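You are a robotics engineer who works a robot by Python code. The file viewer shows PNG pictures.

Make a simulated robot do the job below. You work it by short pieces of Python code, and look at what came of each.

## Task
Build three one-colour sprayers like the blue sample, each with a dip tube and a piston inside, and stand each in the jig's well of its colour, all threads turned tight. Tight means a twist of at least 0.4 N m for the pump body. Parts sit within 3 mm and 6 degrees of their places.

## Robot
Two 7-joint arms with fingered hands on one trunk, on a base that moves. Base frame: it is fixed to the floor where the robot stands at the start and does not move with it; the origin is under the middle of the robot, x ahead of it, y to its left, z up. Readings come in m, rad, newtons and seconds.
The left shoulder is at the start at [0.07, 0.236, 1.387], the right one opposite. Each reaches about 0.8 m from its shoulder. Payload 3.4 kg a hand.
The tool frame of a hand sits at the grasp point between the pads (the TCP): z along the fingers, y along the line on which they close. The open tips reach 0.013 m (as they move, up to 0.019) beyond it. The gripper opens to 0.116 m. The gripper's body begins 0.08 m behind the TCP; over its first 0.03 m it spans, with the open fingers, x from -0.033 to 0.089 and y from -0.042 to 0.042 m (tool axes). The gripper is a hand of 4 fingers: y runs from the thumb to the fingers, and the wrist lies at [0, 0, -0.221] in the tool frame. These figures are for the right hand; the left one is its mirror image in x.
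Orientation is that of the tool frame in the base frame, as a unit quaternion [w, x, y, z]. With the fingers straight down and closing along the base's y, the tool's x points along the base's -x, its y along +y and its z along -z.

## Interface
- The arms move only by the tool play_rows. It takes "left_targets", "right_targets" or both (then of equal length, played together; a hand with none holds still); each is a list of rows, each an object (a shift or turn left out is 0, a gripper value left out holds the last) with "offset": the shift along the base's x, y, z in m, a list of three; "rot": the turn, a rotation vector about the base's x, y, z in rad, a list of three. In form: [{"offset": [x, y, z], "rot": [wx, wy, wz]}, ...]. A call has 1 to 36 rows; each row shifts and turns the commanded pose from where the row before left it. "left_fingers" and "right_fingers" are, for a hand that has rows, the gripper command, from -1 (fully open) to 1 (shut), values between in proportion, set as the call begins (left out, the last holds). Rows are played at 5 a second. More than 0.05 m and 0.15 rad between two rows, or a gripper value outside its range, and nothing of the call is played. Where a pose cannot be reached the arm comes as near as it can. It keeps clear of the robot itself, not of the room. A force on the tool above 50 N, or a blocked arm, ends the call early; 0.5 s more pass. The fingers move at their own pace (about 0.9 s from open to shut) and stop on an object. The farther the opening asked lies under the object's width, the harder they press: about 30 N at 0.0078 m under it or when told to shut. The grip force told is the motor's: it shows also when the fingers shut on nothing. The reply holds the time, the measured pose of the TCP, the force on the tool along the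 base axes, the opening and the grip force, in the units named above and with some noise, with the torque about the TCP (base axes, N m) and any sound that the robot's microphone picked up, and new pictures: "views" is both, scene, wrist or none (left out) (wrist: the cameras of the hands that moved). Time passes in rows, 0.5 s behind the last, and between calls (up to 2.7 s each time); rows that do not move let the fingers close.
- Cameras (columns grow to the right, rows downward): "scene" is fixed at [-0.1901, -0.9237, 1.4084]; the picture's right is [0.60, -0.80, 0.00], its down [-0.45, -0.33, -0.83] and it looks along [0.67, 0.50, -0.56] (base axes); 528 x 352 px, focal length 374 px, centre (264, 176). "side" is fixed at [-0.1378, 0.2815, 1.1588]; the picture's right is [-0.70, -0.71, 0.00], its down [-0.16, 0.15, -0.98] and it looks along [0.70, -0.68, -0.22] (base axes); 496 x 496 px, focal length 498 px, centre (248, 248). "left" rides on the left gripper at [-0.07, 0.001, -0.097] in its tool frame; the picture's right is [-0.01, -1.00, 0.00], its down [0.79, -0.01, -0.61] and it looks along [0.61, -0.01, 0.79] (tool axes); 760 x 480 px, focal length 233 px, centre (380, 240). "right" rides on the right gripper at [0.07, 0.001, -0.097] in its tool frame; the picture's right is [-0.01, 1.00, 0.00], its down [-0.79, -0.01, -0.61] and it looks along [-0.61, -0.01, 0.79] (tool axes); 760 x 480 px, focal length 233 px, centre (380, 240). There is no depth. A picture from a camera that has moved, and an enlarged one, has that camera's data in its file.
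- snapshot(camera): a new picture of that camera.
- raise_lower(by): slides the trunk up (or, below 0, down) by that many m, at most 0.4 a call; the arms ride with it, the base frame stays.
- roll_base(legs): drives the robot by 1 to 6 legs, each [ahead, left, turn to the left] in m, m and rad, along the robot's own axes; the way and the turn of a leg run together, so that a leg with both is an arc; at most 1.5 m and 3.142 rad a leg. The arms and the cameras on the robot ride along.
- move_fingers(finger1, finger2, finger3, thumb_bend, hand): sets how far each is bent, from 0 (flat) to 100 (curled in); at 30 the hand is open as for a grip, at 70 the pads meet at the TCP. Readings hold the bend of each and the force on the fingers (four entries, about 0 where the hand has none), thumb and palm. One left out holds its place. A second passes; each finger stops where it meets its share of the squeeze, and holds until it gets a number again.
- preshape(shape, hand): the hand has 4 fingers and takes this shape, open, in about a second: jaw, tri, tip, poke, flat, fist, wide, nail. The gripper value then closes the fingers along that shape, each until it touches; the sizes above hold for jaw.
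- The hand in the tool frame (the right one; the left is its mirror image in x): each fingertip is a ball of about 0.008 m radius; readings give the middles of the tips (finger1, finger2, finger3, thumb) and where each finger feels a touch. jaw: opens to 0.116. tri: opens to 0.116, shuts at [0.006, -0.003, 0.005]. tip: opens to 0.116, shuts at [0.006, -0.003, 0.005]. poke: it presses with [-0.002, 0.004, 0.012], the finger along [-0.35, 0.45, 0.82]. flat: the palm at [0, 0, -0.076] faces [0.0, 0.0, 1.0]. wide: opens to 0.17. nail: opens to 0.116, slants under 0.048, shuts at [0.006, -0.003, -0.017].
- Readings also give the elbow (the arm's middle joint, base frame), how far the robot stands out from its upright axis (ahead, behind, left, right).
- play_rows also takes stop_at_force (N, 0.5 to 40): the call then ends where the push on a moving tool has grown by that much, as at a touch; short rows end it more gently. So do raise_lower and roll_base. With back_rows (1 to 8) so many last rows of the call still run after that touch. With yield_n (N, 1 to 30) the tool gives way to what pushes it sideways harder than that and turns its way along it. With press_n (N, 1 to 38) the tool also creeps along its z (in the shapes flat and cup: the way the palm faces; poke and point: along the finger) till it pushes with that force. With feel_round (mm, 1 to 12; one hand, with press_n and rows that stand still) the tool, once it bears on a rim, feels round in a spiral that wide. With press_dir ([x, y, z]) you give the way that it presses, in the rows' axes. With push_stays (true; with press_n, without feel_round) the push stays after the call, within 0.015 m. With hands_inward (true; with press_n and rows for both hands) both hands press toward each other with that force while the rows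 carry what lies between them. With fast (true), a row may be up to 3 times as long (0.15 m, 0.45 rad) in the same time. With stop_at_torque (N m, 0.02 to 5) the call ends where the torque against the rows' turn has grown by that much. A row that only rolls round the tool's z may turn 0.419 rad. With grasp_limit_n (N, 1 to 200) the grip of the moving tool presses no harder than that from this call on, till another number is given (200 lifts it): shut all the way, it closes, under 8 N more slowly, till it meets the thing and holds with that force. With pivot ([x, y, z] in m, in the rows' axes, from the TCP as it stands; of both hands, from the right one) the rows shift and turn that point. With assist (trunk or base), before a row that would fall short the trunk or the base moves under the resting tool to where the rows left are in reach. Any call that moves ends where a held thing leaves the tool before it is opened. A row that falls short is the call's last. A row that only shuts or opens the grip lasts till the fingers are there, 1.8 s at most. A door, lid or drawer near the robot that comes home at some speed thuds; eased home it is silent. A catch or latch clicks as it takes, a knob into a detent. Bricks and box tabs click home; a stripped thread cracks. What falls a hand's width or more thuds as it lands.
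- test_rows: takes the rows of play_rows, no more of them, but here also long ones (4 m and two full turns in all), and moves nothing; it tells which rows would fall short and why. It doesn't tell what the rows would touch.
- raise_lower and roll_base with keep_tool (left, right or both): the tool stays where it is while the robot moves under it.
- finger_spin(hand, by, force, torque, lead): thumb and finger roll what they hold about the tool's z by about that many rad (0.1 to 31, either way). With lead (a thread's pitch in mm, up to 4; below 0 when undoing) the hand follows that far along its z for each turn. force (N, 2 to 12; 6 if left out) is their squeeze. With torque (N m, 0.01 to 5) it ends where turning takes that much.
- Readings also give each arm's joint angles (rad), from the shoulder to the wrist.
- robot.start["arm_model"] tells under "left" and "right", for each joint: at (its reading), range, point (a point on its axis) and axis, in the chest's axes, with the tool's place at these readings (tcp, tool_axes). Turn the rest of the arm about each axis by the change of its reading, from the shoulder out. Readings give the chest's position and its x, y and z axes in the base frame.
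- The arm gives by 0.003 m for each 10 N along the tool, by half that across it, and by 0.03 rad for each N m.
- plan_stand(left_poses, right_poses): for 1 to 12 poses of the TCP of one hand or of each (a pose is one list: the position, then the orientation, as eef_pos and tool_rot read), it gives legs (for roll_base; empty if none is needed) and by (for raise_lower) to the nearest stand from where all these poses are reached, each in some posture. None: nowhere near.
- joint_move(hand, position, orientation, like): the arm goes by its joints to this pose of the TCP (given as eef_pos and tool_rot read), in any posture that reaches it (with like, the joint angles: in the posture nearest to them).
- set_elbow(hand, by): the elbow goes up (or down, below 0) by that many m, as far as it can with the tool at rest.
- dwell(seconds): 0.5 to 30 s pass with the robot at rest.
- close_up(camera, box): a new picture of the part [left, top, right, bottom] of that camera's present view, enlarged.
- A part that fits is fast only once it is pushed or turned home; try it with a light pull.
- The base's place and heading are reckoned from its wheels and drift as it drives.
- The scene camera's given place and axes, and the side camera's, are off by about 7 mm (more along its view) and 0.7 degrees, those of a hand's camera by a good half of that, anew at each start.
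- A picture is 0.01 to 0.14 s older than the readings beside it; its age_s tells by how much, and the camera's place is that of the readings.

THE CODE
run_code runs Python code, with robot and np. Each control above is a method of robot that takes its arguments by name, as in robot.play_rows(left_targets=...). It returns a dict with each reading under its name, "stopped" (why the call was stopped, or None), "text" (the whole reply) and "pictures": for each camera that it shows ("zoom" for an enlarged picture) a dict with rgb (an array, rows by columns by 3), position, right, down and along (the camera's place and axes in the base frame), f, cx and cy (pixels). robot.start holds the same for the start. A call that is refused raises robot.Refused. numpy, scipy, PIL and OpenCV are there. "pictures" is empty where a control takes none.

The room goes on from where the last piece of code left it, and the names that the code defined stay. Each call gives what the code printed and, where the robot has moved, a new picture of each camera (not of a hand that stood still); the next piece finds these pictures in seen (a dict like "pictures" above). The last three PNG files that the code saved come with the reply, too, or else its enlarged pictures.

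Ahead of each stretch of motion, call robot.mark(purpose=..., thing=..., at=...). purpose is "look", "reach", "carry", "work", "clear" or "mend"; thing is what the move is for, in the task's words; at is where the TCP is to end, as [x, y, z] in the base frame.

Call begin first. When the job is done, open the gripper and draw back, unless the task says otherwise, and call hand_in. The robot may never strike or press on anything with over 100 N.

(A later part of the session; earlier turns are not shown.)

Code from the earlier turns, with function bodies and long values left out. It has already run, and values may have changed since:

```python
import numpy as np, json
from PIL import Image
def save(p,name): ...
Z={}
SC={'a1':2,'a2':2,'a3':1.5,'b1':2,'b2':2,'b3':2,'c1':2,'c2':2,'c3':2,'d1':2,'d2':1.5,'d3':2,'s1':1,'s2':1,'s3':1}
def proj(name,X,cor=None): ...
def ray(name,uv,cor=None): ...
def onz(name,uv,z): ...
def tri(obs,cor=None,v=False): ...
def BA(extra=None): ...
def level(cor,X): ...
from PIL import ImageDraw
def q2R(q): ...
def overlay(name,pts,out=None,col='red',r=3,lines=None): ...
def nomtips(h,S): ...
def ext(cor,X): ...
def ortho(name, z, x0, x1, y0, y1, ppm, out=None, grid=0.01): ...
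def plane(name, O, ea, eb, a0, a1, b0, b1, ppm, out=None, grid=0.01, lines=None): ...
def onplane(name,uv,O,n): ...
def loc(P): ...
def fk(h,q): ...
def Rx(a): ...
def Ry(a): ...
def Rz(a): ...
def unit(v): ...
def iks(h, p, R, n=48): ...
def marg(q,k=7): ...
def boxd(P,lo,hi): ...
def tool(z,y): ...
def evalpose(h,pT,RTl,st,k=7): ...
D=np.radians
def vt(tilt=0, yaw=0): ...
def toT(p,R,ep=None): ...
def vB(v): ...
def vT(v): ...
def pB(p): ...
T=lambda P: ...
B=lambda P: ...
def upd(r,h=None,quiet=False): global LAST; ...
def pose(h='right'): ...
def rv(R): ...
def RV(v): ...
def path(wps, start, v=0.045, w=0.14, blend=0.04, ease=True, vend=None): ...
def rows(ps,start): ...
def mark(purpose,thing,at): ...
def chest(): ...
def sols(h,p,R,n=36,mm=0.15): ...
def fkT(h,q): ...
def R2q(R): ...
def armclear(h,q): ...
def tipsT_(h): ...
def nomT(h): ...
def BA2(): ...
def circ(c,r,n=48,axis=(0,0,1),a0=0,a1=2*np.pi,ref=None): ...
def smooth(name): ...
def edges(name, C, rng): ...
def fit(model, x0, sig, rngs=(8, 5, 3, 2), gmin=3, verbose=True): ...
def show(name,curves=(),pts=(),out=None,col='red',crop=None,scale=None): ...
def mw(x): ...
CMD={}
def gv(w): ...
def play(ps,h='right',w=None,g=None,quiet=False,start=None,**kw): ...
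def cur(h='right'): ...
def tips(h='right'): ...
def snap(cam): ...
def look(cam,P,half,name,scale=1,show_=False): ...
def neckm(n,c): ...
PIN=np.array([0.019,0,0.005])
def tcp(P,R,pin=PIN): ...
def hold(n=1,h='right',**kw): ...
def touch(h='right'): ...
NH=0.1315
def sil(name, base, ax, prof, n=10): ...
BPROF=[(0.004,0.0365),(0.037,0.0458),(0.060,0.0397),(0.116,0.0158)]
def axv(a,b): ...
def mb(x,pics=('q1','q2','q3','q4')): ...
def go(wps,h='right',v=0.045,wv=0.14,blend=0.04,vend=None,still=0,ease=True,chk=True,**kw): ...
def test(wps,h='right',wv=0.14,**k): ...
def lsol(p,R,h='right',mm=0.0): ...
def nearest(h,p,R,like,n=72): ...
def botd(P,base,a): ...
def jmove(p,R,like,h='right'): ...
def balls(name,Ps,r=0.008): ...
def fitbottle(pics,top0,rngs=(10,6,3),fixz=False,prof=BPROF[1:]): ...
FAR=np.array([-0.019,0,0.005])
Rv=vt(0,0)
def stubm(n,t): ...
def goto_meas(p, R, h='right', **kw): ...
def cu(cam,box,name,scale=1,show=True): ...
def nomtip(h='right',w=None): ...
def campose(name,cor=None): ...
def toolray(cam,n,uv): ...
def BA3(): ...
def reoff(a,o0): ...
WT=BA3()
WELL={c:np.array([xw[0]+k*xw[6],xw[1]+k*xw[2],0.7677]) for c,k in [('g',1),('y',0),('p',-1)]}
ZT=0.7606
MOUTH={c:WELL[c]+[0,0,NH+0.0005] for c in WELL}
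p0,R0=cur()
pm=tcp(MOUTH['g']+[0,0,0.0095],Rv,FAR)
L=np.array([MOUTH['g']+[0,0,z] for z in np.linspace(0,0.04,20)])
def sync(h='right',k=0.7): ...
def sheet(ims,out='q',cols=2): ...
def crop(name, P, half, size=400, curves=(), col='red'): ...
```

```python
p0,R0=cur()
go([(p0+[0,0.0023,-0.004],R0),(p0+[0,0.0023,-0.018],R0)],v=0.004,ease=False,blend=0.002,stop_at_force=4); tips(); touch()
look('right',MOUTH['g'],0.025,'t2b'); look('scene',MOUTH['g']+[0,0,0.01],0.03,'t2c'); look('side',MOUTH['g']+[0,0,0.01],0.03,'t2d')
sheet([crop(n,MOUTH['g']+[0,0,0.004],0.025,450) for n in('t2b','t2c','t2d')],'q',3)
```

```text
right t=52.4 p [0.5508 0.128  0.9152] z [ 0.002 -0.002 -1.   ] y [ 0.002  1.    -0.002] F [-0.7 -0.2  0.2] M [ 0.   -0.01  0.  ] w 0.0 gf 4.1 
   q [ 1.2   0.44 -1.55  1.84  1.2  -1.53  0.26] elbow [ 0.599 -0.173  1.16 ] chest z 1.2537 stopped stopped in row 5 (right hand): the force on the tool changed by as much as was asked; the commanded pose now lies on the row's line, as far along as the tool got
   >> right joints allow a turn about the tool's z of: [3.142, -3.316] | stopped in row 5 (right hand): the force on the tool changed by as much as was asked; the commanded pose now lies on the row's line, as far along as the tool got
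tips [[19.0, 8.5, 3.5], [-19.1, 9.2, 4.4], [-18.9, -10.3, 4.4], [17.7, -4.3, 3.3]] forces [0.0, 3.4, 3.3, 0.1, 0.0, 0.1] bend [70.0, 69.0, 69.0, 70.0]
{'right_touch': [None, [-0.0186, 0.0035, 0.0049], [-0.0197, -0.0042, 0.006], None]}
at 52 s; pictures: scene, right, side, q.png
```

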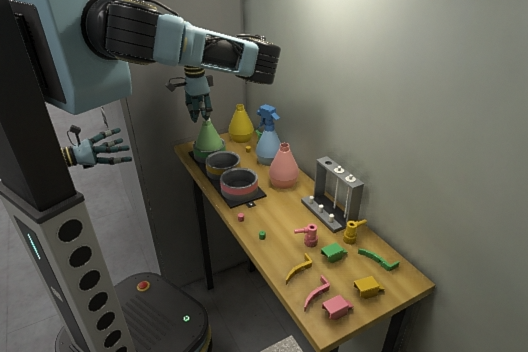

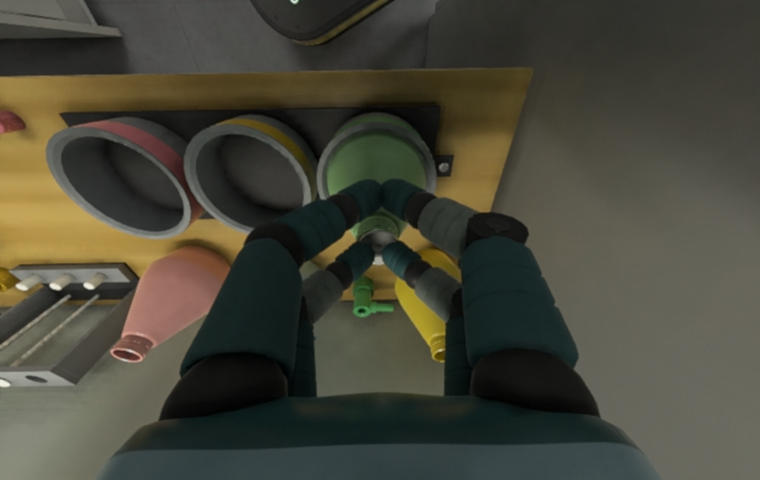

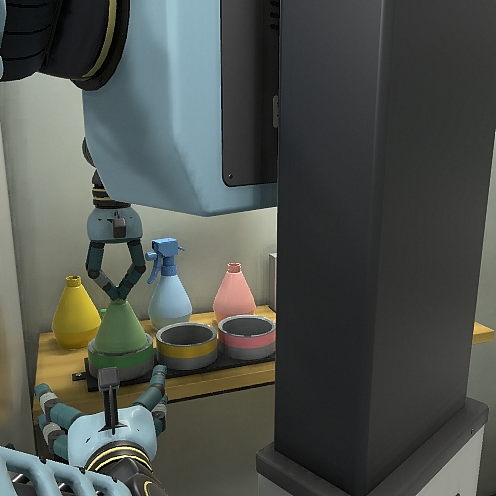

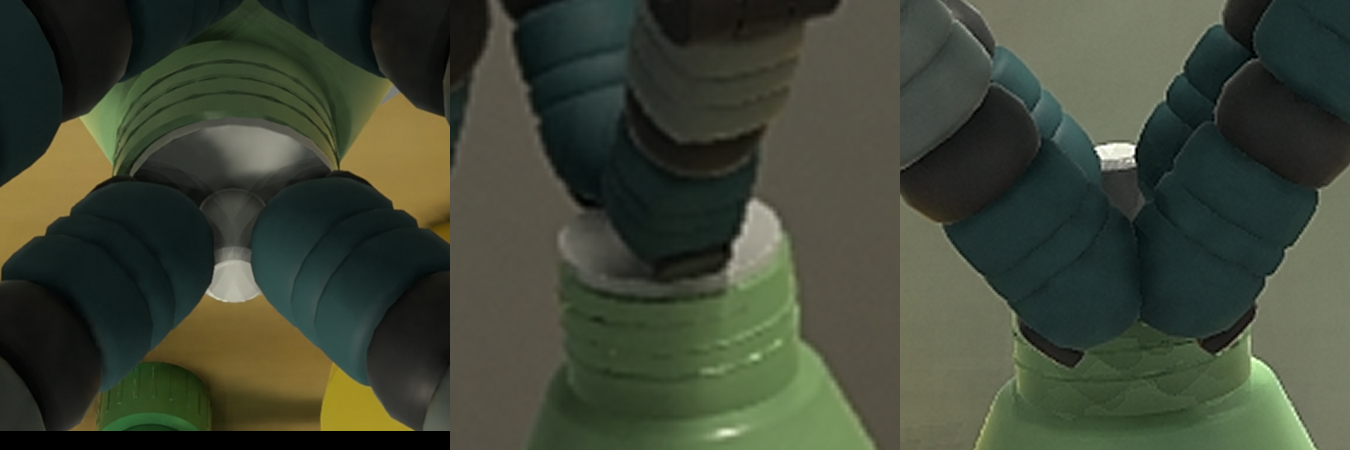

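```python
def fingerpts(x,sg,y):
    Bp=np.array([0.028,-0.078]); Tp=np.array([y,0.005 if y>0.02 else 0.004]); d=np.linalg.norm(Tp-Bp); L1,L2=0.045,0.051; a=(L1**2-L2**2+d*d)/(2*d); hh=np.sqrt(max(L1**2-a*a,0)); e=(Tp-Bp)/d; n=np.array([e[1],-e[0]]); K=Bp+a*e+hh*n
    P=[(Bp+(K-Bp)*t,0.010) for t in np.linspace(0,1,6)]+[(K+(Tp-K)*t,0.009-0.001*t) for t in np.linspace(0,1,8)[1:]]
    f=(Tp-K)/L2; P.append((Tp+np.array([f[1],-f[0]])*0.006+f*0.002,0.004))
    return [(x,sg*p[0],p[1],r) for p,r in P]
def handpts(wn,wf=None):
    wf=wn if wf is None else wf; P=[]
    for x,w in((0.019,wn),(-0.019,wf)):
        for sg in(1,-1): P+=fingerpts(x,sg,w/2+0.008)
    for z,sx,sy in((-0.088,0.023,0.032),(-0.105,0.021,0.031),(-0.118,0.018,0.026)):
        P+=[(a*sx,b*sy,z,0.011) for a in(-1,0,1) for b in(-1,-.5,0,.5,1)]
    P+=[(0,0,z,0.036) for z in(-0.14,-0.16,-0.18,-0.2)]+[(0,0,-0.221,0.048)]
    P+=[(-0.040,b,z,0.008) for b in(-.008,.008) for z in(-0.096,-0.107,-0.117)]
    P+=[(0.045,0,-0.112,0.007),(0.058,0,-0.112,0.007),(0.071,0,-0.107,0.014),(0.08,0,-0.117,0.014),(0.05,0,-0.133,0.004),(0.07,0,-0.134,0.004)]
    return np.array(P)
def sd_rev(P,base,ax,prof):
    ax=np.array(ax,float); h=(P-base)@ax; r=np.linalg.norm(P-base-np.outer(h,ax),axis=1); pr=np.array(prof); hs=np.linspace(pr[0,0],pr[-1,0],70); rs=np.interp(hs,pr[:,0],pr[:,1])
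    return np.min(np.hypot(h[:,None]-hs,np.maximum(r[:,None]-rs,0)),axis=1)
UP=np.array([0,0,1.]); BOT=[(0,.036),(.037,.046),(.06,.04),(.116,.016),(.118,.0135),(NH,.0135)]
def o_bottle(b): b=np.array(b); return lambda P:sd_rev(P,b,UP,BOT)
def o_box(lo,hi,O=np.zeros(3),R=np.eye(3)): return lambda P:boxd((P-O)@R,lo,hi)
def o_spout(b,s): b=np.array(b); return lambda P:sd_rev(P,b+[0,0,0.044],s,[(0,.007),(.02,.007),(.0201,.005),(.044,.005)])
def o_pump(b): b=np.array(b); return lambda P:sd_rev(P,b,UP,[(0,.0167),(.021,.0167),(.0211,.012),(.052,.012)])
def frame(s): s=unit([s[0],s[1],0]); return np.array([s,np.cross(UP,s),UP]).T
def o_union(*f): return lambda P:np.min([g(P) for g in f],axis=0)
def o_trig(O,R): return o_union(o_box([.0195,-.008,-.024],[.03,.008,.0255],O,R),o_box([-.005,-.008,.02],[.028,.008,.0255],O,R),o_box([.023,-.008,-.042],[.037,.008,-.024],O,R),o_box([.032,-.008,-.056],[.047,.008,-.042],O,R))
def o_sprayer(b,s):
    b=np.array(b); O=b+[0,0,0.161]; R=frame(s)
    return o_union(o_bottle(b),o_pump(b+[0,0,.1165]),o_trig(O,R),o_box([-.0145,-.0145,-.001],[.029,.0145,.029],O,R),o_box([-.035,-.008,.003],[-.014,.008,.015],O,R),o_box([0,-.008,-.008],[.049,.008,.008],O,R))
def z0(k): return np.array([WT[k][0],WT[k][1],ZT])
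bF=(WT['bFN']+WT['bFF'])/2; bB=(WT['bBN']+WT['bBF'])/2; bd=unit((bF-bB)*[1,1,0]); SB=(bB+bd*0.0143)*[1,1,0]+[0,0,ZT]
OB={'wall':lambda P:0.799-P[:,0],'cab':o_box([.345,.288,0],[.9,1,2]),'table':o_box([.487,-.621,.7],[.795,.266,ZT]),'sample':o_sprayer(SB,bd),
 'ybot':o_bottle(z0('ybot')),'pbot':o_bottle(z0('pbot')),'gbot':o_union(o_bottle(WELL['g']),lambda P:sd_rev(P,WELL['g'],UP,[(NH,.004),(NH+.013,.004)])),
 'rack':o_union(o_box([.741,-.384,.882],[.779,-.231,.8905]),o_box([.741,-.384,.76],[.779,-.377,.89]),o_box([.741,-.238,.76],[.779,-.231,.89]),o_box([.701,-.384,.76],[.724,-.231,.7735])),
 'wells':o_union(*[(lambda P,c=c:sd_rev(P,WELL[c],UP,[(0,.055),(.045,.055)])) for c in 'gyp'])}
def clear(p,R,w,skip=(),wf=None,extra=None):
    H=handpts(w,wf); P=p+H[:,:3]@R.T; o={k:float((f(P)-H[:,3]).min()) for k,f in {**OB,**(extra or {})}.items() if k not in skip}; return o
def pathclear(ps,w,skip=(),extra=None):
    cs=[clear(p,R,w,skip,extra=extra) for p,R in ps]; m={k:round(1000*min(c[k] for c in cs)) for k in cs[0]}; return {k:v for k,v in m.items() if v<30}
def pumpm(n,b,s,top=True):
    b=np.array(b); o=[(n,circ(b+[0,0,0.052],0.012,30)),(n,circ(b+[0,0,0.052],0.0073,20))] if top else []
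    return o+sil(n,b,UP,[(0.001,0.0163),(0.021,0.0163)],6)+sil(n,b,UP,[(0.022,0.012),(0.052,0.012)],8)+sil(n,b+[0,0,0.044],s,[(0.021,0.005),(0.043,0.005)],10)
def hd(a): return np.array([np.cos(a),np.sin(a),0])
x=fit(lambda x:sum([pumpm(n,x[:3],hd(x[3])) for n in('i1','a3','n1')],[]),np.r_[z0('gpump'),D(85)],[.002]*3+[.1],rngs=(6,4,2)); GP=x[:3]; gs=hd(x[3]); print(np.degrees(x[3]),SB)
best=[]
for pin,pn in((FAR,'far'),(PIN,'near')):
  for hz in(0.030,0.038,0.044):
    for yaw in range(-110,111,5):
      for tl in(-20,-10,0,10,20,30):
        R=vt(tl,yaw); p=tcp(GP+[0,0,hz],R,pin)
        c=pathclear([(p+[0,0,dz],R) for dz in(0,0.015,0.04)],0.032,('rack','pbot','gbot','wells'),{'spout':lambda P:o_spout(GP,gs)(P)+0.004})
        best.append((min(c.values()),pn,hz,yaw,tl,c))
best.sort(key=lambda a:-a[0])
for b in best[:14]: print(b)
```

```text
fit [0.7551 0.1017 0.7604 1.4753] inliers 0.67
84.53048314893438 [0.7337 0.0076 0.7606]
(0, 'far', 0.044, -50, 10, {'wall': 0, 'table': 29, 'sample': 14, 'ybot': 0, 'spout': 0})
(0, 'far', 0.044, -40, 0, {'wall': 2, 'sample': 0, 'ybot': 0, 'spout': 3})
(-1, 'far', 0.038, -50, 10, {'wall': 0, 'table': 23, 'sample': 14, 'ybot': -1, 'spout': 1})
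(-2, 'far', 0.03, -45, 0, {'wall': -2, 'table': 21, 'sample': 3, 'ybot': -2, 'spout': 2})
(-2, 'far', 0.038, -45, 0, {'wall': -2, 'table': 29, 'sample': 3, 'ybot': -1, 'spout': 3})
(-2, 'far', 0.038, -40, 0, {'wall': 2, 'table': 29, 'sample': 0, 'ybot': -2, 'spout': 4})
(-2, 'far', 0.044, -45, 0, {'wall': -2, 'sample': 3, 'ybot': 0, 'spout': 4})
(-2, 'far', 0.044, -45, 10, {'wall': 4, 'table': 29, 'sample': 10, 'ybot': -2, 'spout': 3})
(-2, 'far', 0.044, 45, 0, {'wall': -2, 'sample': -2, 'ybot': 15, 'spout': 8})
(-2, 'near', 0.038, 5, 20, {'wall': -2, 'table': 29, 'sample': 0, 'ybot': 2, 'spout': -2})
(-3, 'far', 0.03, -55, 10, {'wall': -3, 'table': 15, 'sample': 18, 'ybot': 1, 'spout': -1})
(-3, 'far', 0.03, -50, 10, {'wall': 0, 'table': 15, 'sample': 14, 'ybot': -3, 'spout': 0})
(-3, 'far', 0.038, -55, 10, {'wall': -3, 'table': 23, 'sample': 19, 'ybot': 1, 'spout': -3})
(-3, 'far', 0.038, -45, 10, {'wall': 4, 'table': 23, 'sample': 10, 'ybot': -3, 'spout': 3})
at 52 s; pictures: none, as the robot has not moved
```

```python
best=[]
for pin,pn in((FAR,'far'),(PIN,'near')):
  for hz in(0.032,0.044):
    for yaw in range(-110,111,5):
      for tl in(-20,-10,0,10,20,30,40):
        R=vt(tl,yaw); p=tcp(GP+[0,0,hz],R,pin)
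        c=pathclear([(p+[0,0,dz],R) for dz in(0,0.015,0.04)],0.032,('rack','pbot','gbot','wells','ybot'),{'spout':lambda P:o_spout(GP,gs)(P)+0.004})
        best.append((min(c.values()),pn,hz,yaw,tl,c))
best.sort(key=lambda a:-a[0])
for b in best[:10]: print(b)
print('4-point')
best=[]
for yaw in list(range(-30,31,5))+list(range(-115,-64,5)):
  for tx in(0,5,10,15):
    for ty in(0,5,10,15):
        R=Rx(-D(ty))@Ry(-D(tx))@vt(0,yaw); p=GP+[0,0,0.013]-R@[0,0,0.005]
        c=pathclear([(p+[0,0,dz],R) for dz in(0,0.02,0.04)],0.026,('rack','pbot','gbot','wells','ybot','table'),{'spout':lambda P:o_spout(GP,gs)(P)+0.002})
        best.append((min(c.values()),yaw,tx,ty,c))
best.sort(key=lambda a:-a[0])
for b in best[:8]: print(b)
print('yellow bottle')
for yaw in range(-30,121,15):
    R=vt(0,yaw); p=z0('ybot')+[0,0,0.107]; print(yaw,pathclear([(p,R),(p+[0,0,.05],R)],0.05,('ybot',)),len(sols('right',p,R,24)))
```

```text
(3, 'far', 0.032, -45, 10, {'wall': 4, 'table': 17, 'sample': 10, 'spout': 3})
(3, 'far', 0.032, -45, 20, {'wall': 9, 'table': 10, 'sample': 16, 'spout': 3})
(3, 'far', 0.032, -40, 10, {'wall': 7, 'table': 17, 'sample': 6, 'spout': 3})
(3, 'far', 0.032, -40, 20, {'wall': 13, 'table': 10, 'sample': 12, 'spout': 3})
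(3, 'far', 0.032, -40, 30, {'wall': 18, 'table': 5, 'sample': 18, 'spout': 3})
(3, 'far', 0.044, -45, 10, {'wall': 4, 'table': 29, 'sample': 10, 'spout': 3})
(3, 'far', 0.044, -45, 20, {'wall': 9, 'table': 22, 'sample': 17, 'spout': 3})
(3, 'far', 0.044, -40, 10, {'wall': 7, 'table': 29, 'sample': 6, 'spout': 3})
(3, 'far', 0.044, -40, 20, {'wall': 13, 'table': 22, 'sample': 13, 'spout': 3})
(3, 'far', 0.044, -40, 30, {'wall': 18, 'table': 17, 'sample': 17, 'spout': 3})
4-point
(4, -10, 5, 15, {'wall': 4, 'sample': 5, 'spout': 4})
(4, -10, 10, 15, {'wall': 13, 'sample': 5, 'spout': 4})
(3, -15, 5, 10, {'wall': 4, 'sample': 5, 'spout': 3})
(3, -15, 5, 15, {'wall': 4, 'sample': 8, 'spout': 3})
(3, -15, 10, 10, {'wall': 11, 'sample': 5, 'spout': 3})
(3, -10, 10, 5, {'wall': 13, 'sample': 3, 'spout': 4})
(3, -10, 10, 10, {'wall': 13, 'sample': 3, 'spout': 4})
(2, -20, 10, 10, {'wall': 7, 'sample': 3, 'spout': 2})
yellow bottle
-30 {'wall': 24, 'cab': 29} 8
-15 {'wall': 29, 'cab': 28} 10
0 {} 15
15 {'wall': 29, 'cab': 28} 15
30 {'wall': 24, 'cab': 29} 15
45 {'wall': 16} 15
60 {'wall': 11} 15
75 {'wall': 10} 15
90 {'wall': 13} 15
105 {'wall': 10} 15
120 {'wall': 11} 15
at 52 s; pictures: none, as the robot has not moved
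```

```python
YB=z0('ybot'); HG=0.104
py=YB+[0,0,HG+0.005]
p0,R0=cur()
wps=[(p0+[0,0,0.035],R0),(py+[-0.03,-0.015,0.075],Rv),(py+[0,0,0.05],Rv),(py+[0,0,0.035],Rv)]
print(pathclear(path(wps+[(py,Rv)],cur(),blend=0.02)[2:],0.05))
test(wps+[(py,Rv)],blend=0.02)
mark('clear','dip tube',p0+[0,0,0.03])
hold(1,w=0.02,quiet=True)
mark('reach','yellow bottle',py)
go(wps,blend=0.02,w=0.05); sync()
look('right',YB+[0,0,NH],0.035,'y1')
def mouthm(n,t): return [(n,circ(t,0.0117,40)),(n,circ(t,0.0133,40))]+sil(n,t-[0,0,NH],UP,BPROF[1:],10)
x=fit(lambda x:mouthm('y1',np.array([x[0],x[1],ZT+NH])),YB[:2],[.003]*2,rngs=(20,10,5,3)); print(YB)
look('scene',MOUTH['g'],0.03,'t2c'); look('side',MOUTH['g'],0.03,'t2d')
sheet([show('y1',[C for _,C in mouthm('y1',np.array([x[0],x[1],ZT+NH]))],out=False),crop('t2c',MOUTH['g'],0.025),crop('t2d',MOUTH['g'],0.025)],'q',3)
```

```text
{'ybot': 8, 'gbot': 27}
9 rows: every row is in reach
right t=55.5 p [0.7197 0.1942 0.9035] z [-0.004  0.001 -1.   ] y [0.    1.    0.001] F [ 0.2  0.4 -0.7] M [-0.02 -0.01 -0.02] w 0.0502 gf 0.1 
   q [ 1.26  0.07 -1.44  0.83  1.28 -1.44 -0.39] elbow [ 0.577 -0.074  1.172] chest z 1.2539 stopped None
   >> right joints allow a turn about the tool's z of: [3.491, -2.618]
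   err mm [-1.7  1.4 -1.1] rot [ 0.001  0.004 -0.   ]
fit [0.722  0.1933] inliers 0.38
[0.7214 0.1928 0.7606]
at 55 s; pictures: scene, right, left, side, q.png
```

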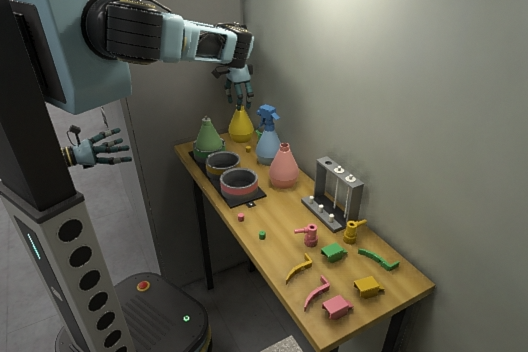

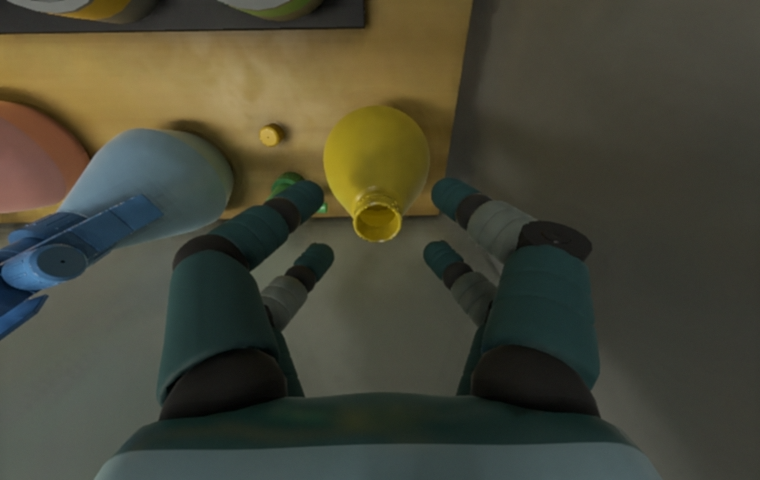

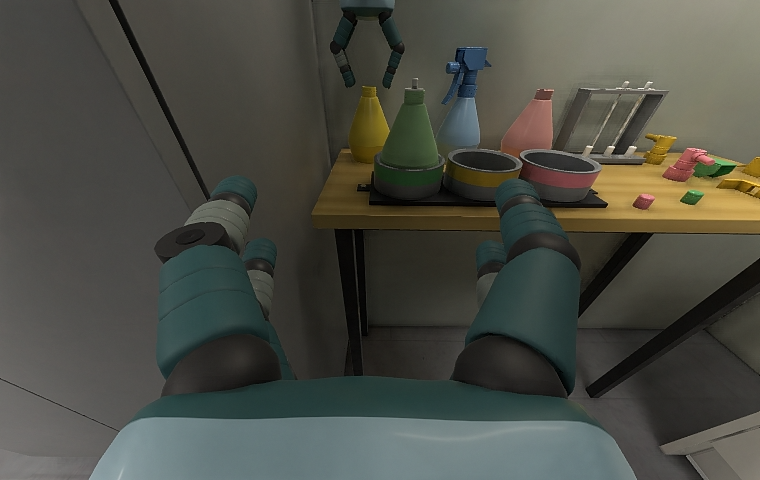

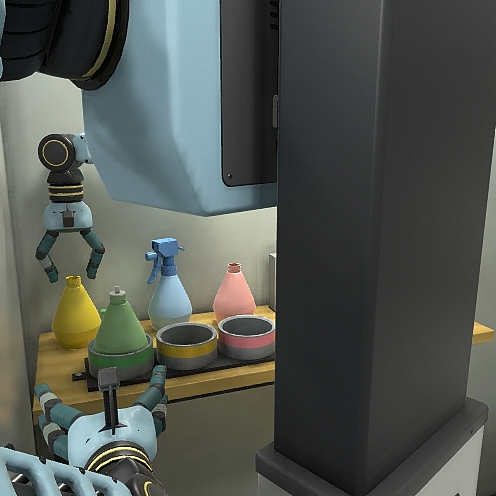

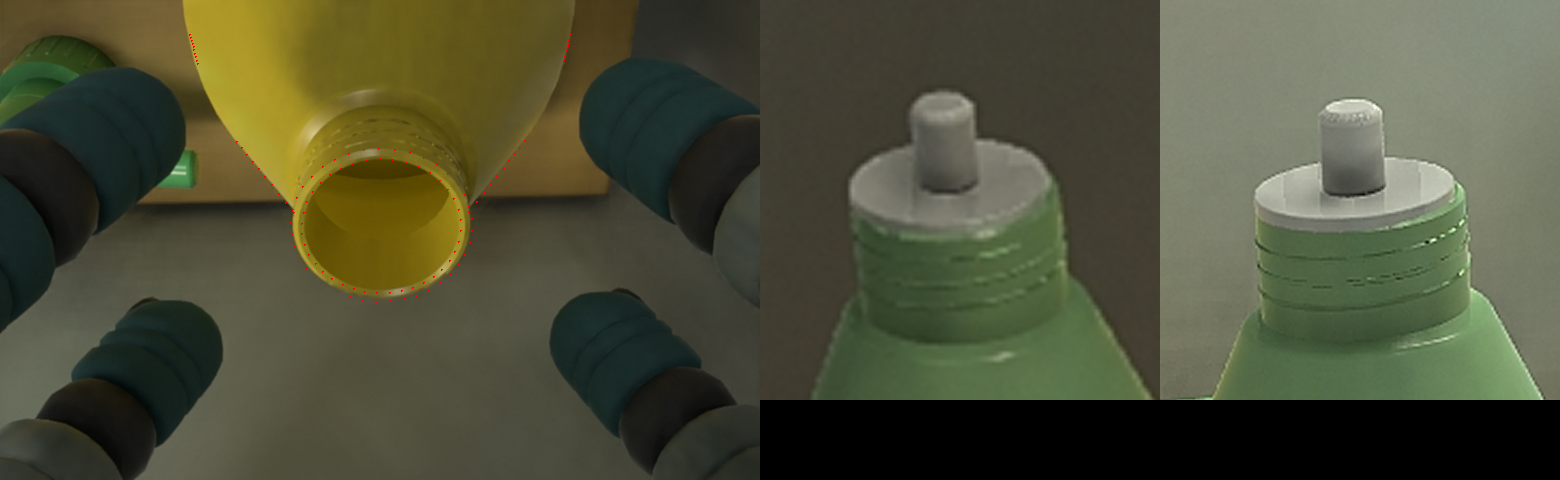

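```python
py=np.array([0.7217,0.1933,ZT+HG+0.005])
go([(py,Rv)],v=0.02,quiet=True)
hold(3,g=1,grasp_limit_n=10); tips(); touch()
def heldclear(ps,H,skip=()):
    H=np.array(H); m={}
    for p,R in ps:
        P=p+H[:,:3]@R.T
        for k,f in OB.items():
            if k not in skip: m[k]=min(m.get(k,9),float((f(P)-H[:,3]).min()))
    return {k:round(1000*v) for k,v in m.items() if v<0.03}
HB=[(r*np.cos(a),r*np.sin(a),HG+0.005-h,0.0) for h,r in[(0,.036),(.037,.046),(.06,.04),(.09,.027)] for a in np.linspace(0,6.28,24)]+[(0,0,HG+0.005,0)]
OB['gpump']=o_union(o_pump(GP),o_spout(GP,gs))
pw=WELL['y']+[0,0,HG+0.005]; Ry2=vt(0,20)
wy=[(py+[0,0,0.025],Rv),(py+[-0.01,-0.005,0.072],Rv),(np.array([0.655,0.105,py[2]+0.072]),vt(0,10)),(np.array([0.632,0.05,py[2]+0.072]),vt(0,15)),(pw+[0,0,0.065],Ry2),(pw+[0,0,0.022],Ry2)]
ps=path(wy,cur(),v=0.03,blend=0.02); print(len(ps),pathclear(ps,0.03,('ybot',)),heldclear(ps[2:-5],HB,('ybot',)))
```

```text
right t=58.9 p [0.7195 0.1929 0.8704] z [-0.002  0.002 -1.   ] y [0.    1.    0.002] F [ 0.2 -0.5  1. ] M [-0.01  0.04  0.04] w 0.0202 gf 8.2 
   q [ 1.21  0.03 -1.45  0.73  1.25 -1.37 -0.44] elbow [ 0.568 -0.065  1.162] chest z 1.2539 stopped None
   >> right joints allow a turn about the tool's z of: [3.491, -2.443]
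   err mm [-2.2 -0.4  0.8] rot [ 0.002  0.002 -0.   ]
tips [[19.4, 15.8, 3.2], [-18.5, 19.7, 4.1], [-18.1, -17.9, 4.3], [19.1, -14.3, 4.6]] forces [5.6, 6.4, 5.8, 0.1, 5.3, 0.0] bend [65.0, 62.0, 63.0, 65.0]
{'right_touch': [[0.0139, 0.0149, 0.009], [-0.0151, 0.0162, 0.0068], [-0.0145, -0.0142, 0.0062], [0.0141, -0.0123, 0.0083]]}
14 {'wall': 29} {'sample': 29, 'gbot': 11, 'wells': 20, 'gpump': 28}
at 59 s; pictures: scene, right, left, side
```

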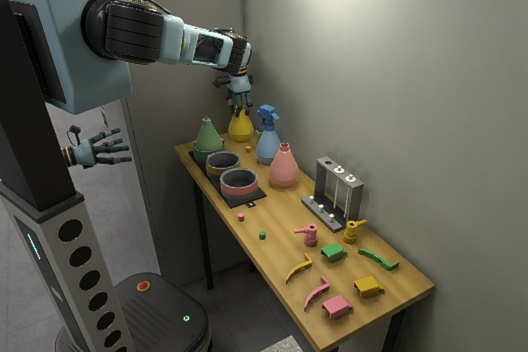

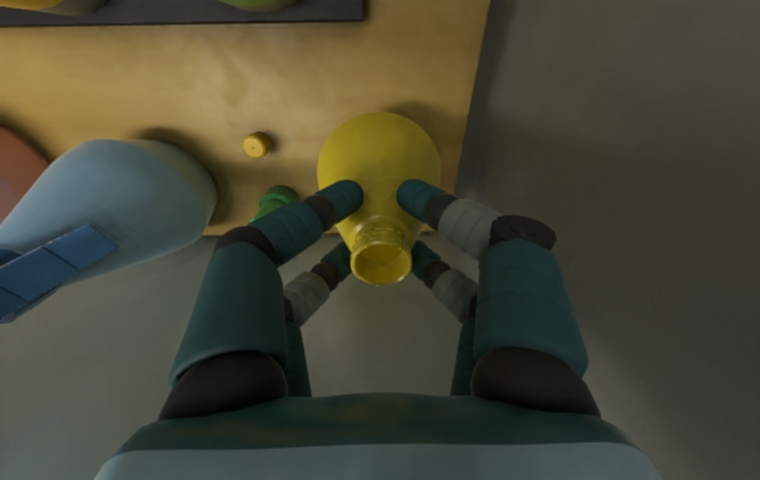

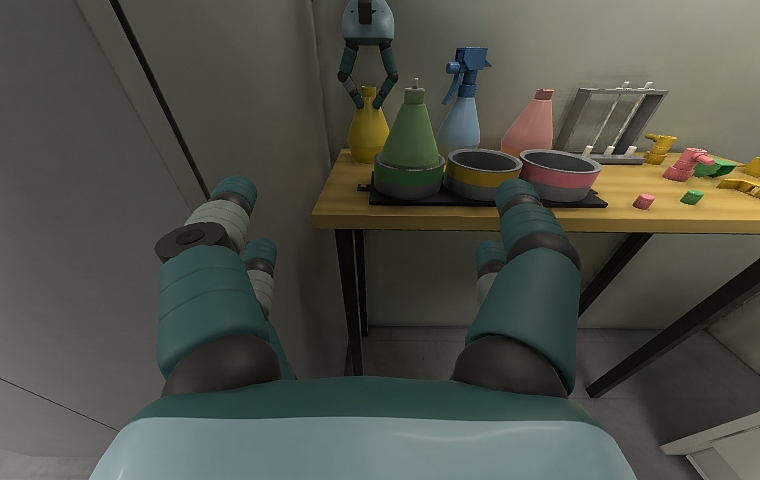

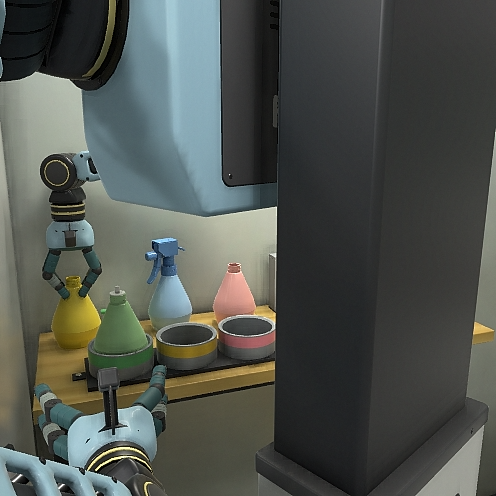

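```python
sync(); p0=cur()[0]; off=np.array([-0.002,0.0005,0])   # bottle axis in the tool frame
pw=WELL['y']+[0,0,HG+0.006]-Ry2@off
wy=[(p0+[0,0,0.025],Rv),(p0+[-0.008,-0.005,0.072],Rv),(np.array([0.662,0.105,p0[2]+0.072]),vt(0,10)),(np.array([0.638,0.045,p0[2]+0.072]),vt(0,15)),(pw+[0,0,0.065],Ry2),(pw+[0,0,0.022],Ry2)]
ps=path(wy,cur(),v=0.03,blend=0.02); print(heldclear(ps[2:-5],HB,('ybot',)))
mark('carry','yellow bottle',pw)
go(wy,v=0.03,blend=0.02); sync(); tips(); touch()
t0=WELL['y']+[0,0,NH+0.02]
look('side',t0-[0,0,0.05],0.07,'r2'); look('scene',t0-[0,0,0.05],0.07,'r4'); look('right',t0-[0,0,0.03],0.05,'r1')
x,m=fitbottle(['r2','r4'],t0); a=axv(x[3],x[4]); print('belly off',x[:3]-a*(NH-0.037)-WELL['y'])
sheet([show(n,[C for k,C in m(x) if k==n],out=False,scale=1) for n in('r2','r4')],'q')
```

```text
{'sample': 22, 'gbot': 18, 'wells': 20, 'gpump': 29}
right t=62.9 p [0.5659 0.0085 0.9356] z [ 0.038  0.013 -0.999] y [-0.34   0.941 -0.001] F [-1.  -0.1  5.6] M [ 0.05 -0.21  0.  ] w 0.0 gf 10.3 
   q [ 1.18  0.91 -1.51  2.23  1.18 -1.51 -0.18] elbow [ 0.583 -0.298  1.182] chest z 1.2549 stopped stopped in row 14 (right hand): the force on the tool passed its limit at 55 N (the readings are from after the stop); the commanded pose is now the measured one
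   >> right joints allow a turn about the tool's z of: [3.491, -2.793] | stops so far: 1, the hardest at 55 N | stopped in row 14 (right hand): the force on the tool passed its limit at 55 N (the readings are from after the stop); the commanded pose is now the measured one
tips [[19.8, 6.2, 4.2], [-19.3, 3.9, 2.9], [-19.2, -3.8, 2.4], [20.0, -2.6, 3.1]] forces [0.0, 0.0, 0.0, 0.0, 0.0, 0.0] bend [71.0, 72.0, 72.0, 70.0]
{'right_touch': [[0.0139, 0.0149, 0.009], [-0.0151, 0.0162, 0.0068], [-0.0145, -0.0142, 0.0062], [0.0141, -0.0123, 0.0083]]}
fit [ 0.5655  0.0105  0.9198  0.0254 -0.0684] inliers 0.18
belly off [0.0012 0.0007 0.0578]
at 63 s; hardest force stop 55 N; pictures: scene, right, side, q.png
```

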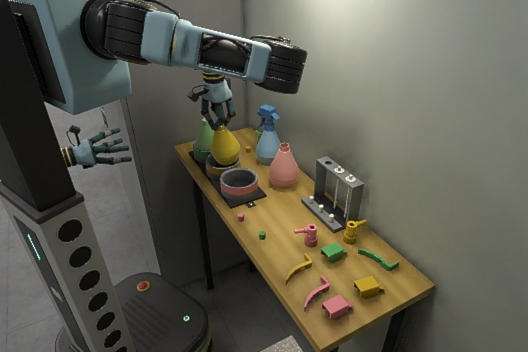

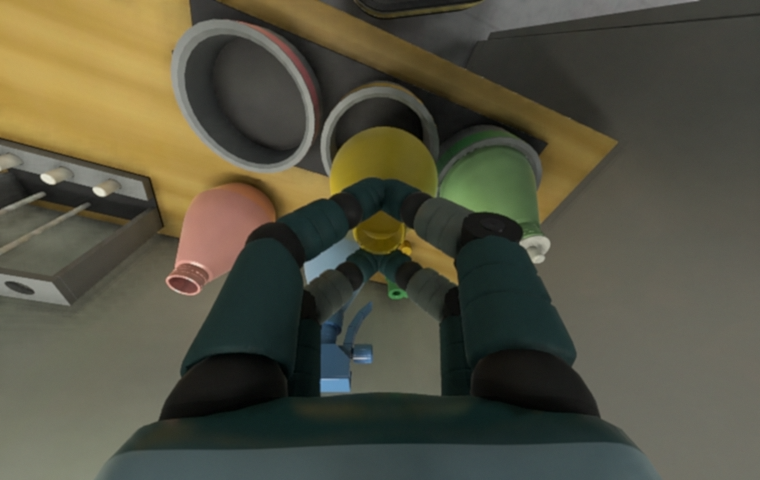

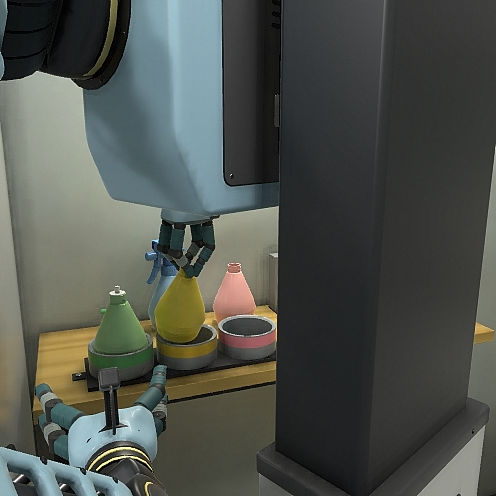

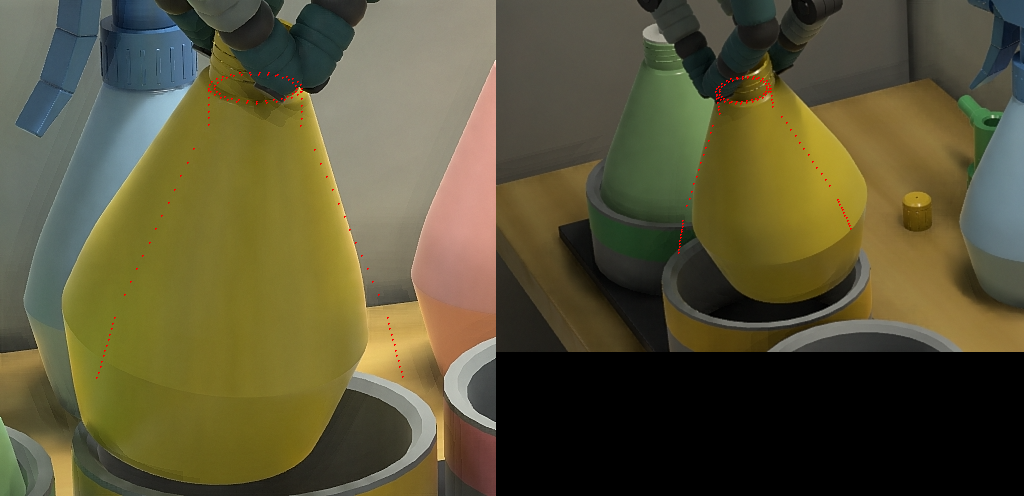

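```python
CMD['right']=None
c=np.array([0.58,0.015,0.87])
look('side',c,0.085,'r2'); look('scene',c,0.085,'r4'); look('left',c,0.08,'r3'); look('right',cur()[0]+[0,0,-0.03],0.05,'r1')
def fitb(pics,top0,a0,b0,rngs=(14,8,5,3),adj=True):
    def m(x):
        a=axv(x[3],x[4]); t=np.array(x[:3]); o=[]
        for n in pics:
            o+=sil(n,t-a*NH,a,BPROF if n!='r1' else BPROF[1:],12)
            if n=='r1': o+=[(n,circ(t,r_,30,a)) for r_ in(0.0117,0.0133)]
        return o
    return fit(m,np.r_[top0,a0,b0],[.005]*3+[.1,.1],rngs=rngs),m
x,m=fitb(['r2','r4','r1'],[0.566,0.008,0.936],0.12,-0.2); a=axv(x[3],x[4]); print(a,np.degrees(np.arccos(a[2])),'base',x[:3]-a*NH,WELL['y'])
sheet([show(n,[C for k,C in m(x) if k==n],out=False,scale=1) for n in('r1','r2','r3','r4')],'q')
```

```text
fit [ 0.5657  0.0082  0.9357  0.1253 -0.1981] inliers 0.47
[-0.1963 -0.1242  0.9727] 13.428601569655797 base [0.5915 0.0245 0.8078] [0.5707 0.0122 0.7677]
at 63 s; pictures: q.png
```

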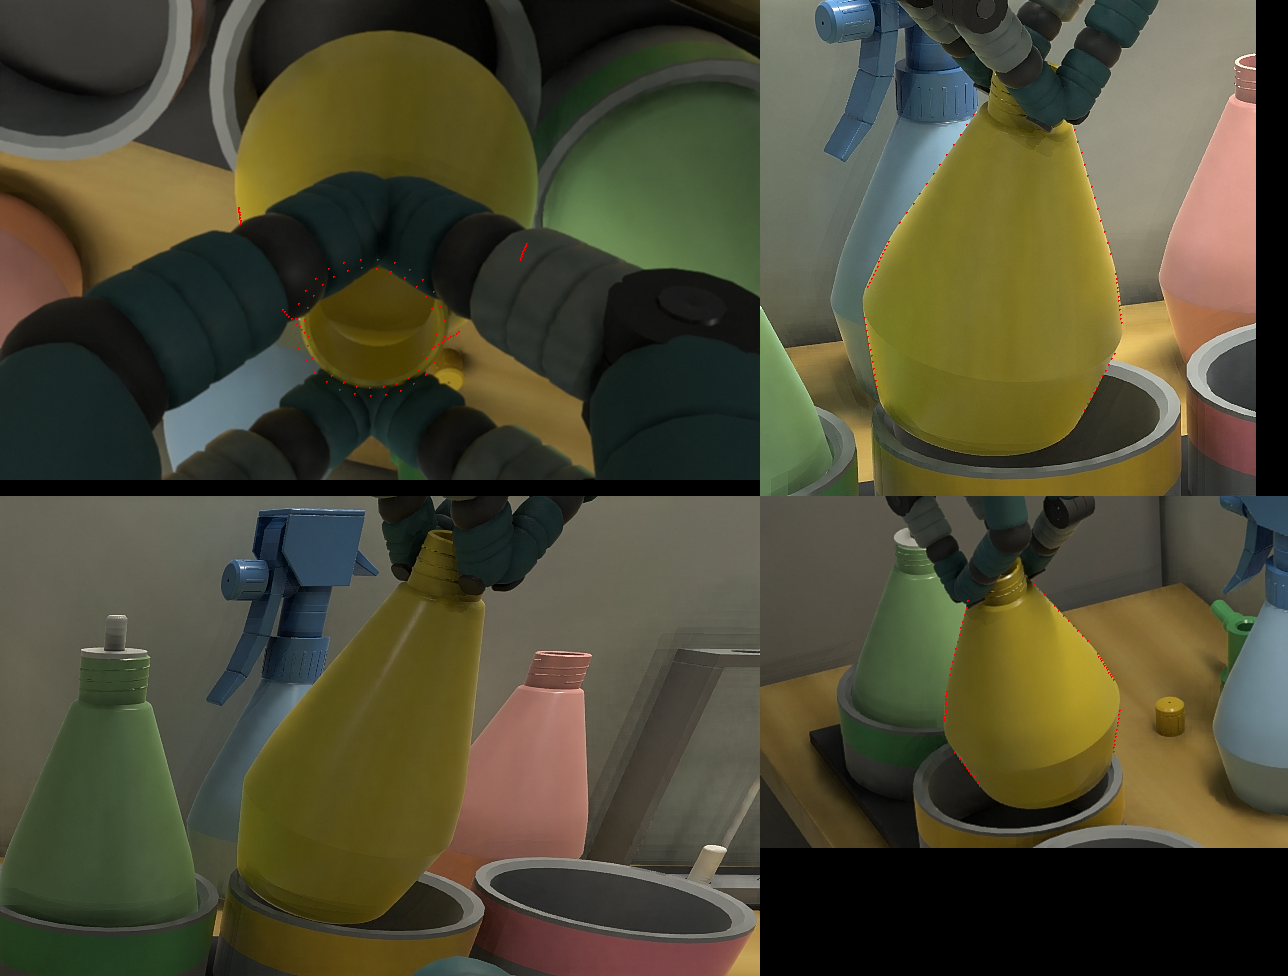

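```python
base=x[:3]-a*NH; Ra=tool(-a,[-0.535,0.845,0])
def at_h(h): return base+a*(h+0.005)
mark('mend','yellow bottle',at_h(0.085))
def step(h,w):
    st=cur(); ps=[st]+path([(at_h(h),Ra)],st,v=0.005,w=0.07,ease=False)
    r=play(ps,w=w,stop_at_force=4); tips()
step(0.117,0.017)
look('side',c,0.085,'r2'); look('scene',c,0.085,'r4')
x2,m=fitb(['r2','r4'],x[:3],x[3],x[4]); a2=axv(x2[3],x2[4]); print(np.degrees(np.arccos(a2[2])),'base',x2[:3]-a2*NH)
sheet([show(n,[C for k,C in m(x2) if k==n],out=False,scale=1) for n in('r2','r4')],'q')
```

```text
right t=66.7 p [0.5699 0.0095 0.9256] z [ 0.185  0.119 -0.976] y [-0.535  0.845  0.002] F [-0.3  0.1  0.4] M [ 0.    0.02 -0.01] w 0.0163 gf 0.1 
   q [ 1.14  0.98 -1.58  2.35  0.93 -1.41 -0.29] elbow [ 0.576 -0.313  1.181] chest z 1.2557 stopped None
   >> right joints allow a turn about the tool's z of: [4.538, -3.142] | stops so far: 1, the hardest at 55 N
   err mm [ 2.4  0.1 -0.9] rot [-0.005  0.012 -0.   ]
tips [[19.4, 17.1, 5.5], [-18.9, 16.4, 5.3], [-19.1, -16.3, 4.8], [18.7, -16.2, 5.3]] forces [2.5, 2.3, 0.0, 0.0, 0.0, 0.0] bend [64.0, 64.0, 64.0, 64.0]
fit [ 0.5701  0.0083  0.9405  0.1208 -0.107 ] inliers 0.19
9.245823022967953 base [0.5841 0.0241 0.8108]
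at 67 s; pictures: scene, right, left, side, q.png
```

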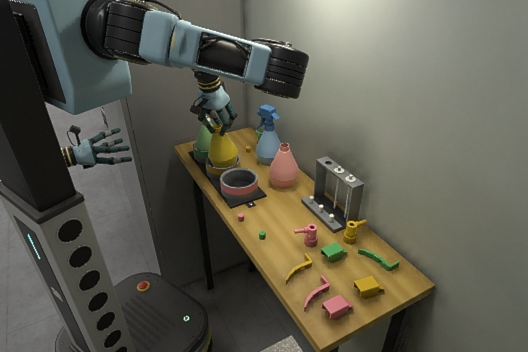

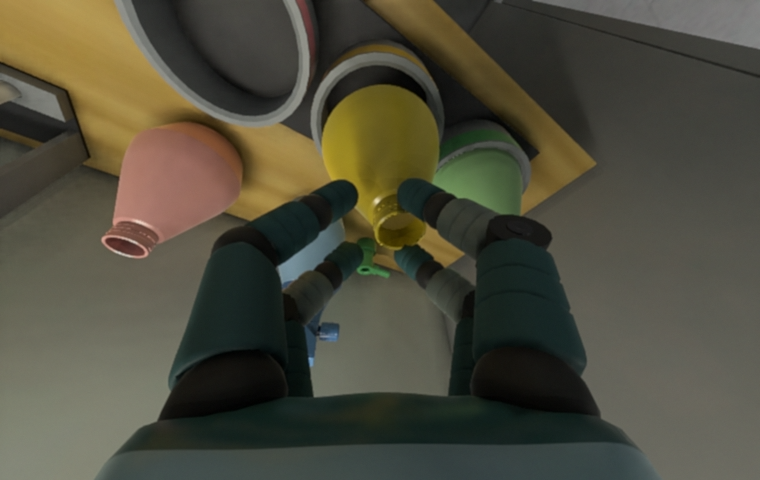

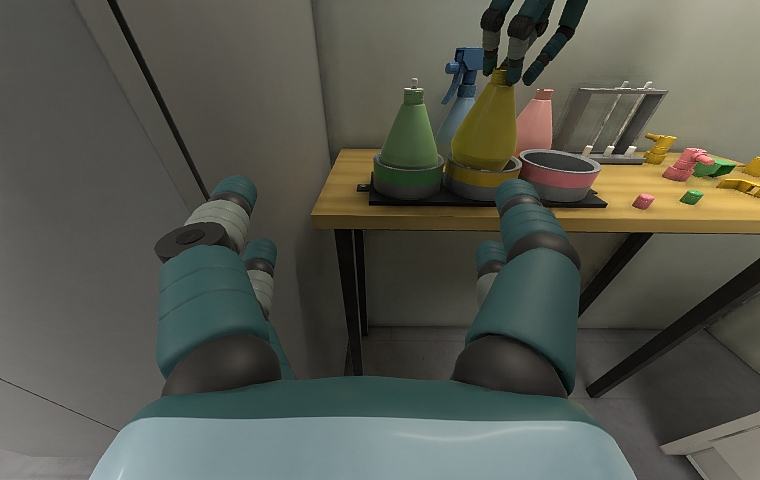

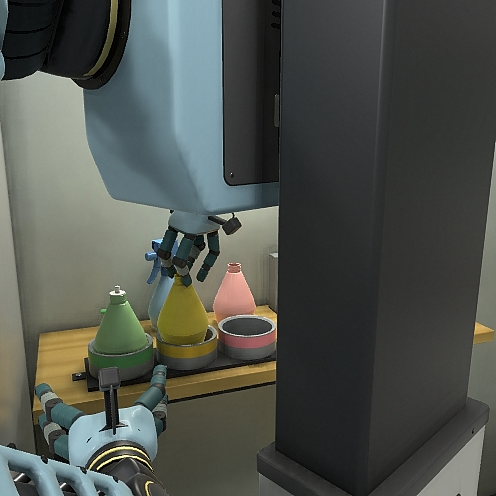

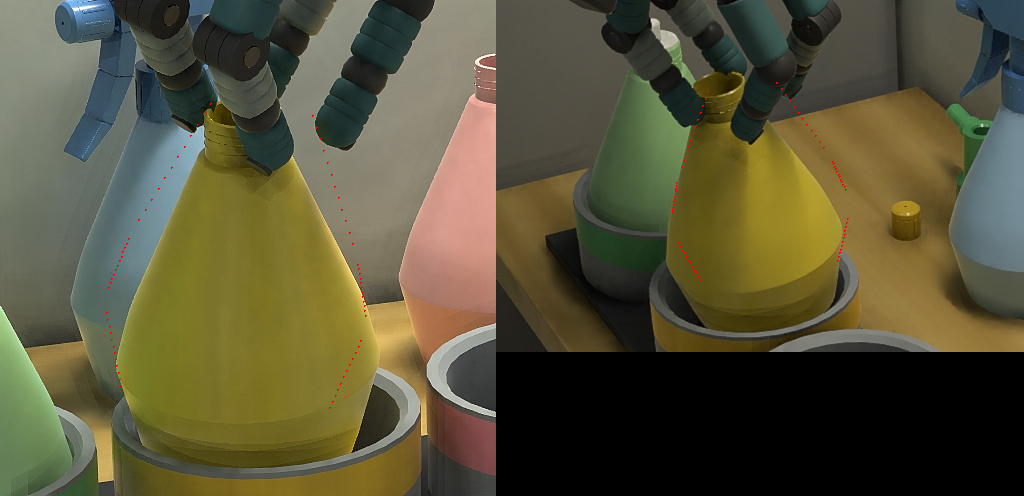

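```python
look('right',cur()[0]+[0,0,-0.03],0.05,'r1')
t0=tri(dict(r2=(237,116),r4=(223,84)),v=True)
x2,m=fitb(['r2','r4'],t0,0.0,-0.15,rngs=(20,12,6,3)); a2=axv(x2[3],x2[4]); print(a2,np.degrees(np.arccos(a2[2])),'base',x2[:3]-a2*NH-WELL['y'],'belly',x2[:3]-a2*(NH-.037)-WELL['y'])
sheet([show(n,[C for k,C in m(x2) if k==n],out=False,scale=1) for n in('r2','r4')],'q')
```

```text
[0.564  0.0212 0.9228] res mm [np.float64(0.3), np.float64(0.3)]
fit [ 0.5629  0.0187  0.9238 -0.0169 -0.1233] inliers 0.66
[-0.123   0.0169  0.9923] 7.132563368370567 base [0.0084 0.0043 0.0256] belly [0.0038 0.0049 0.0624]
at 67 s; pictures: q.png
```

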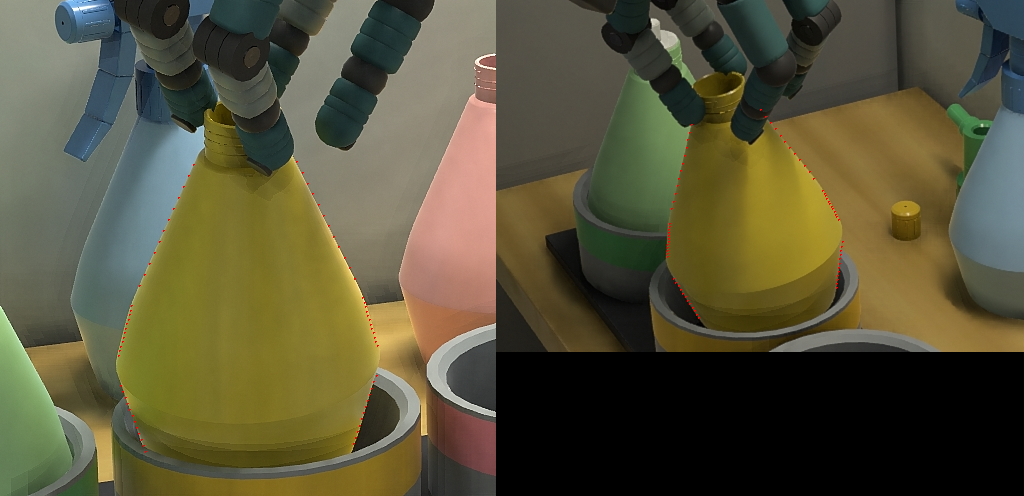

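```python
p0,R0=cur(); top=x2[:3]; d=WELL['y']+[0,0,NH]-top; print(d)
Rq=RV([0.01,0.10,0]); R1=Rq@R0; p1=top+d*[1,1,0.35]+Rq@(p0-top)
go([(p1,R1),(p1+[0,0,d[2]*0.65-0.002],R1)],v=0.005,ease=False,blend=0.003,stop_at_force=4); tips()
c=WELL['y']+[0,0,0.09]
look('side',c,0.075,'r2'); look('scene',c,0.075,'r4')
x2,m=fitb(['r2','r4'],WELL['y']+[0,0,NH+0.002],0.0,0,rngs=(20,12,6,3)); a2=axv(x2[3],x2[4]); print(np.degrees(np.arccos(a2[2])),'base',x2[:3]-a2*NH-WELL['y'])
sheet([show(n,[C for k,C in m(x2) if k==n],out=False,scale=1) for n in('r2','r4')],'q')
```

```text
[ 0.0078 -0.0065 -0.0246]
right t=68.6 p [0.5773 0.0018 0.8999] z [ 0.088  0.128 -0.988] y [-0.532  0.845  0.062] F [-1.   1.   1.2] M [0.01 0.03 0.03] w 0.0165 gf 0.1 
   q [ 1.1   1.01 -1.58  2.24  1.01 -1.3  -0.41] elbow [ 0.569 -0.326  1.177] chest z 1.2558 stopped None
   >> right joints allow a turn about the tool's z of: [4.538, -2.793] | stops so far: 1, the hardest at 55 N
   err mm [ 1.7 -1.   0.6] rot [-0.006  0.01   0.001]
tips [[19.5, 16.3, 5.2], [-18.6, 16.0, 4.1], [-19.1, -16.3, 4.8], [18.7, -16.2, 5.3]] forces [2.7, 2.0, 0.0, 0.0, 0.1, 0.0] bend [64.0, 65.0, 64.0, 64.0]
fit [0.5718 0.0111 0.9001 0.0103 0.0003] inliers 0.44
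0.591863203682701 base [0.001  0.0003 0.0009]
at 69 s; pictures: scene, right, side, q.png
```

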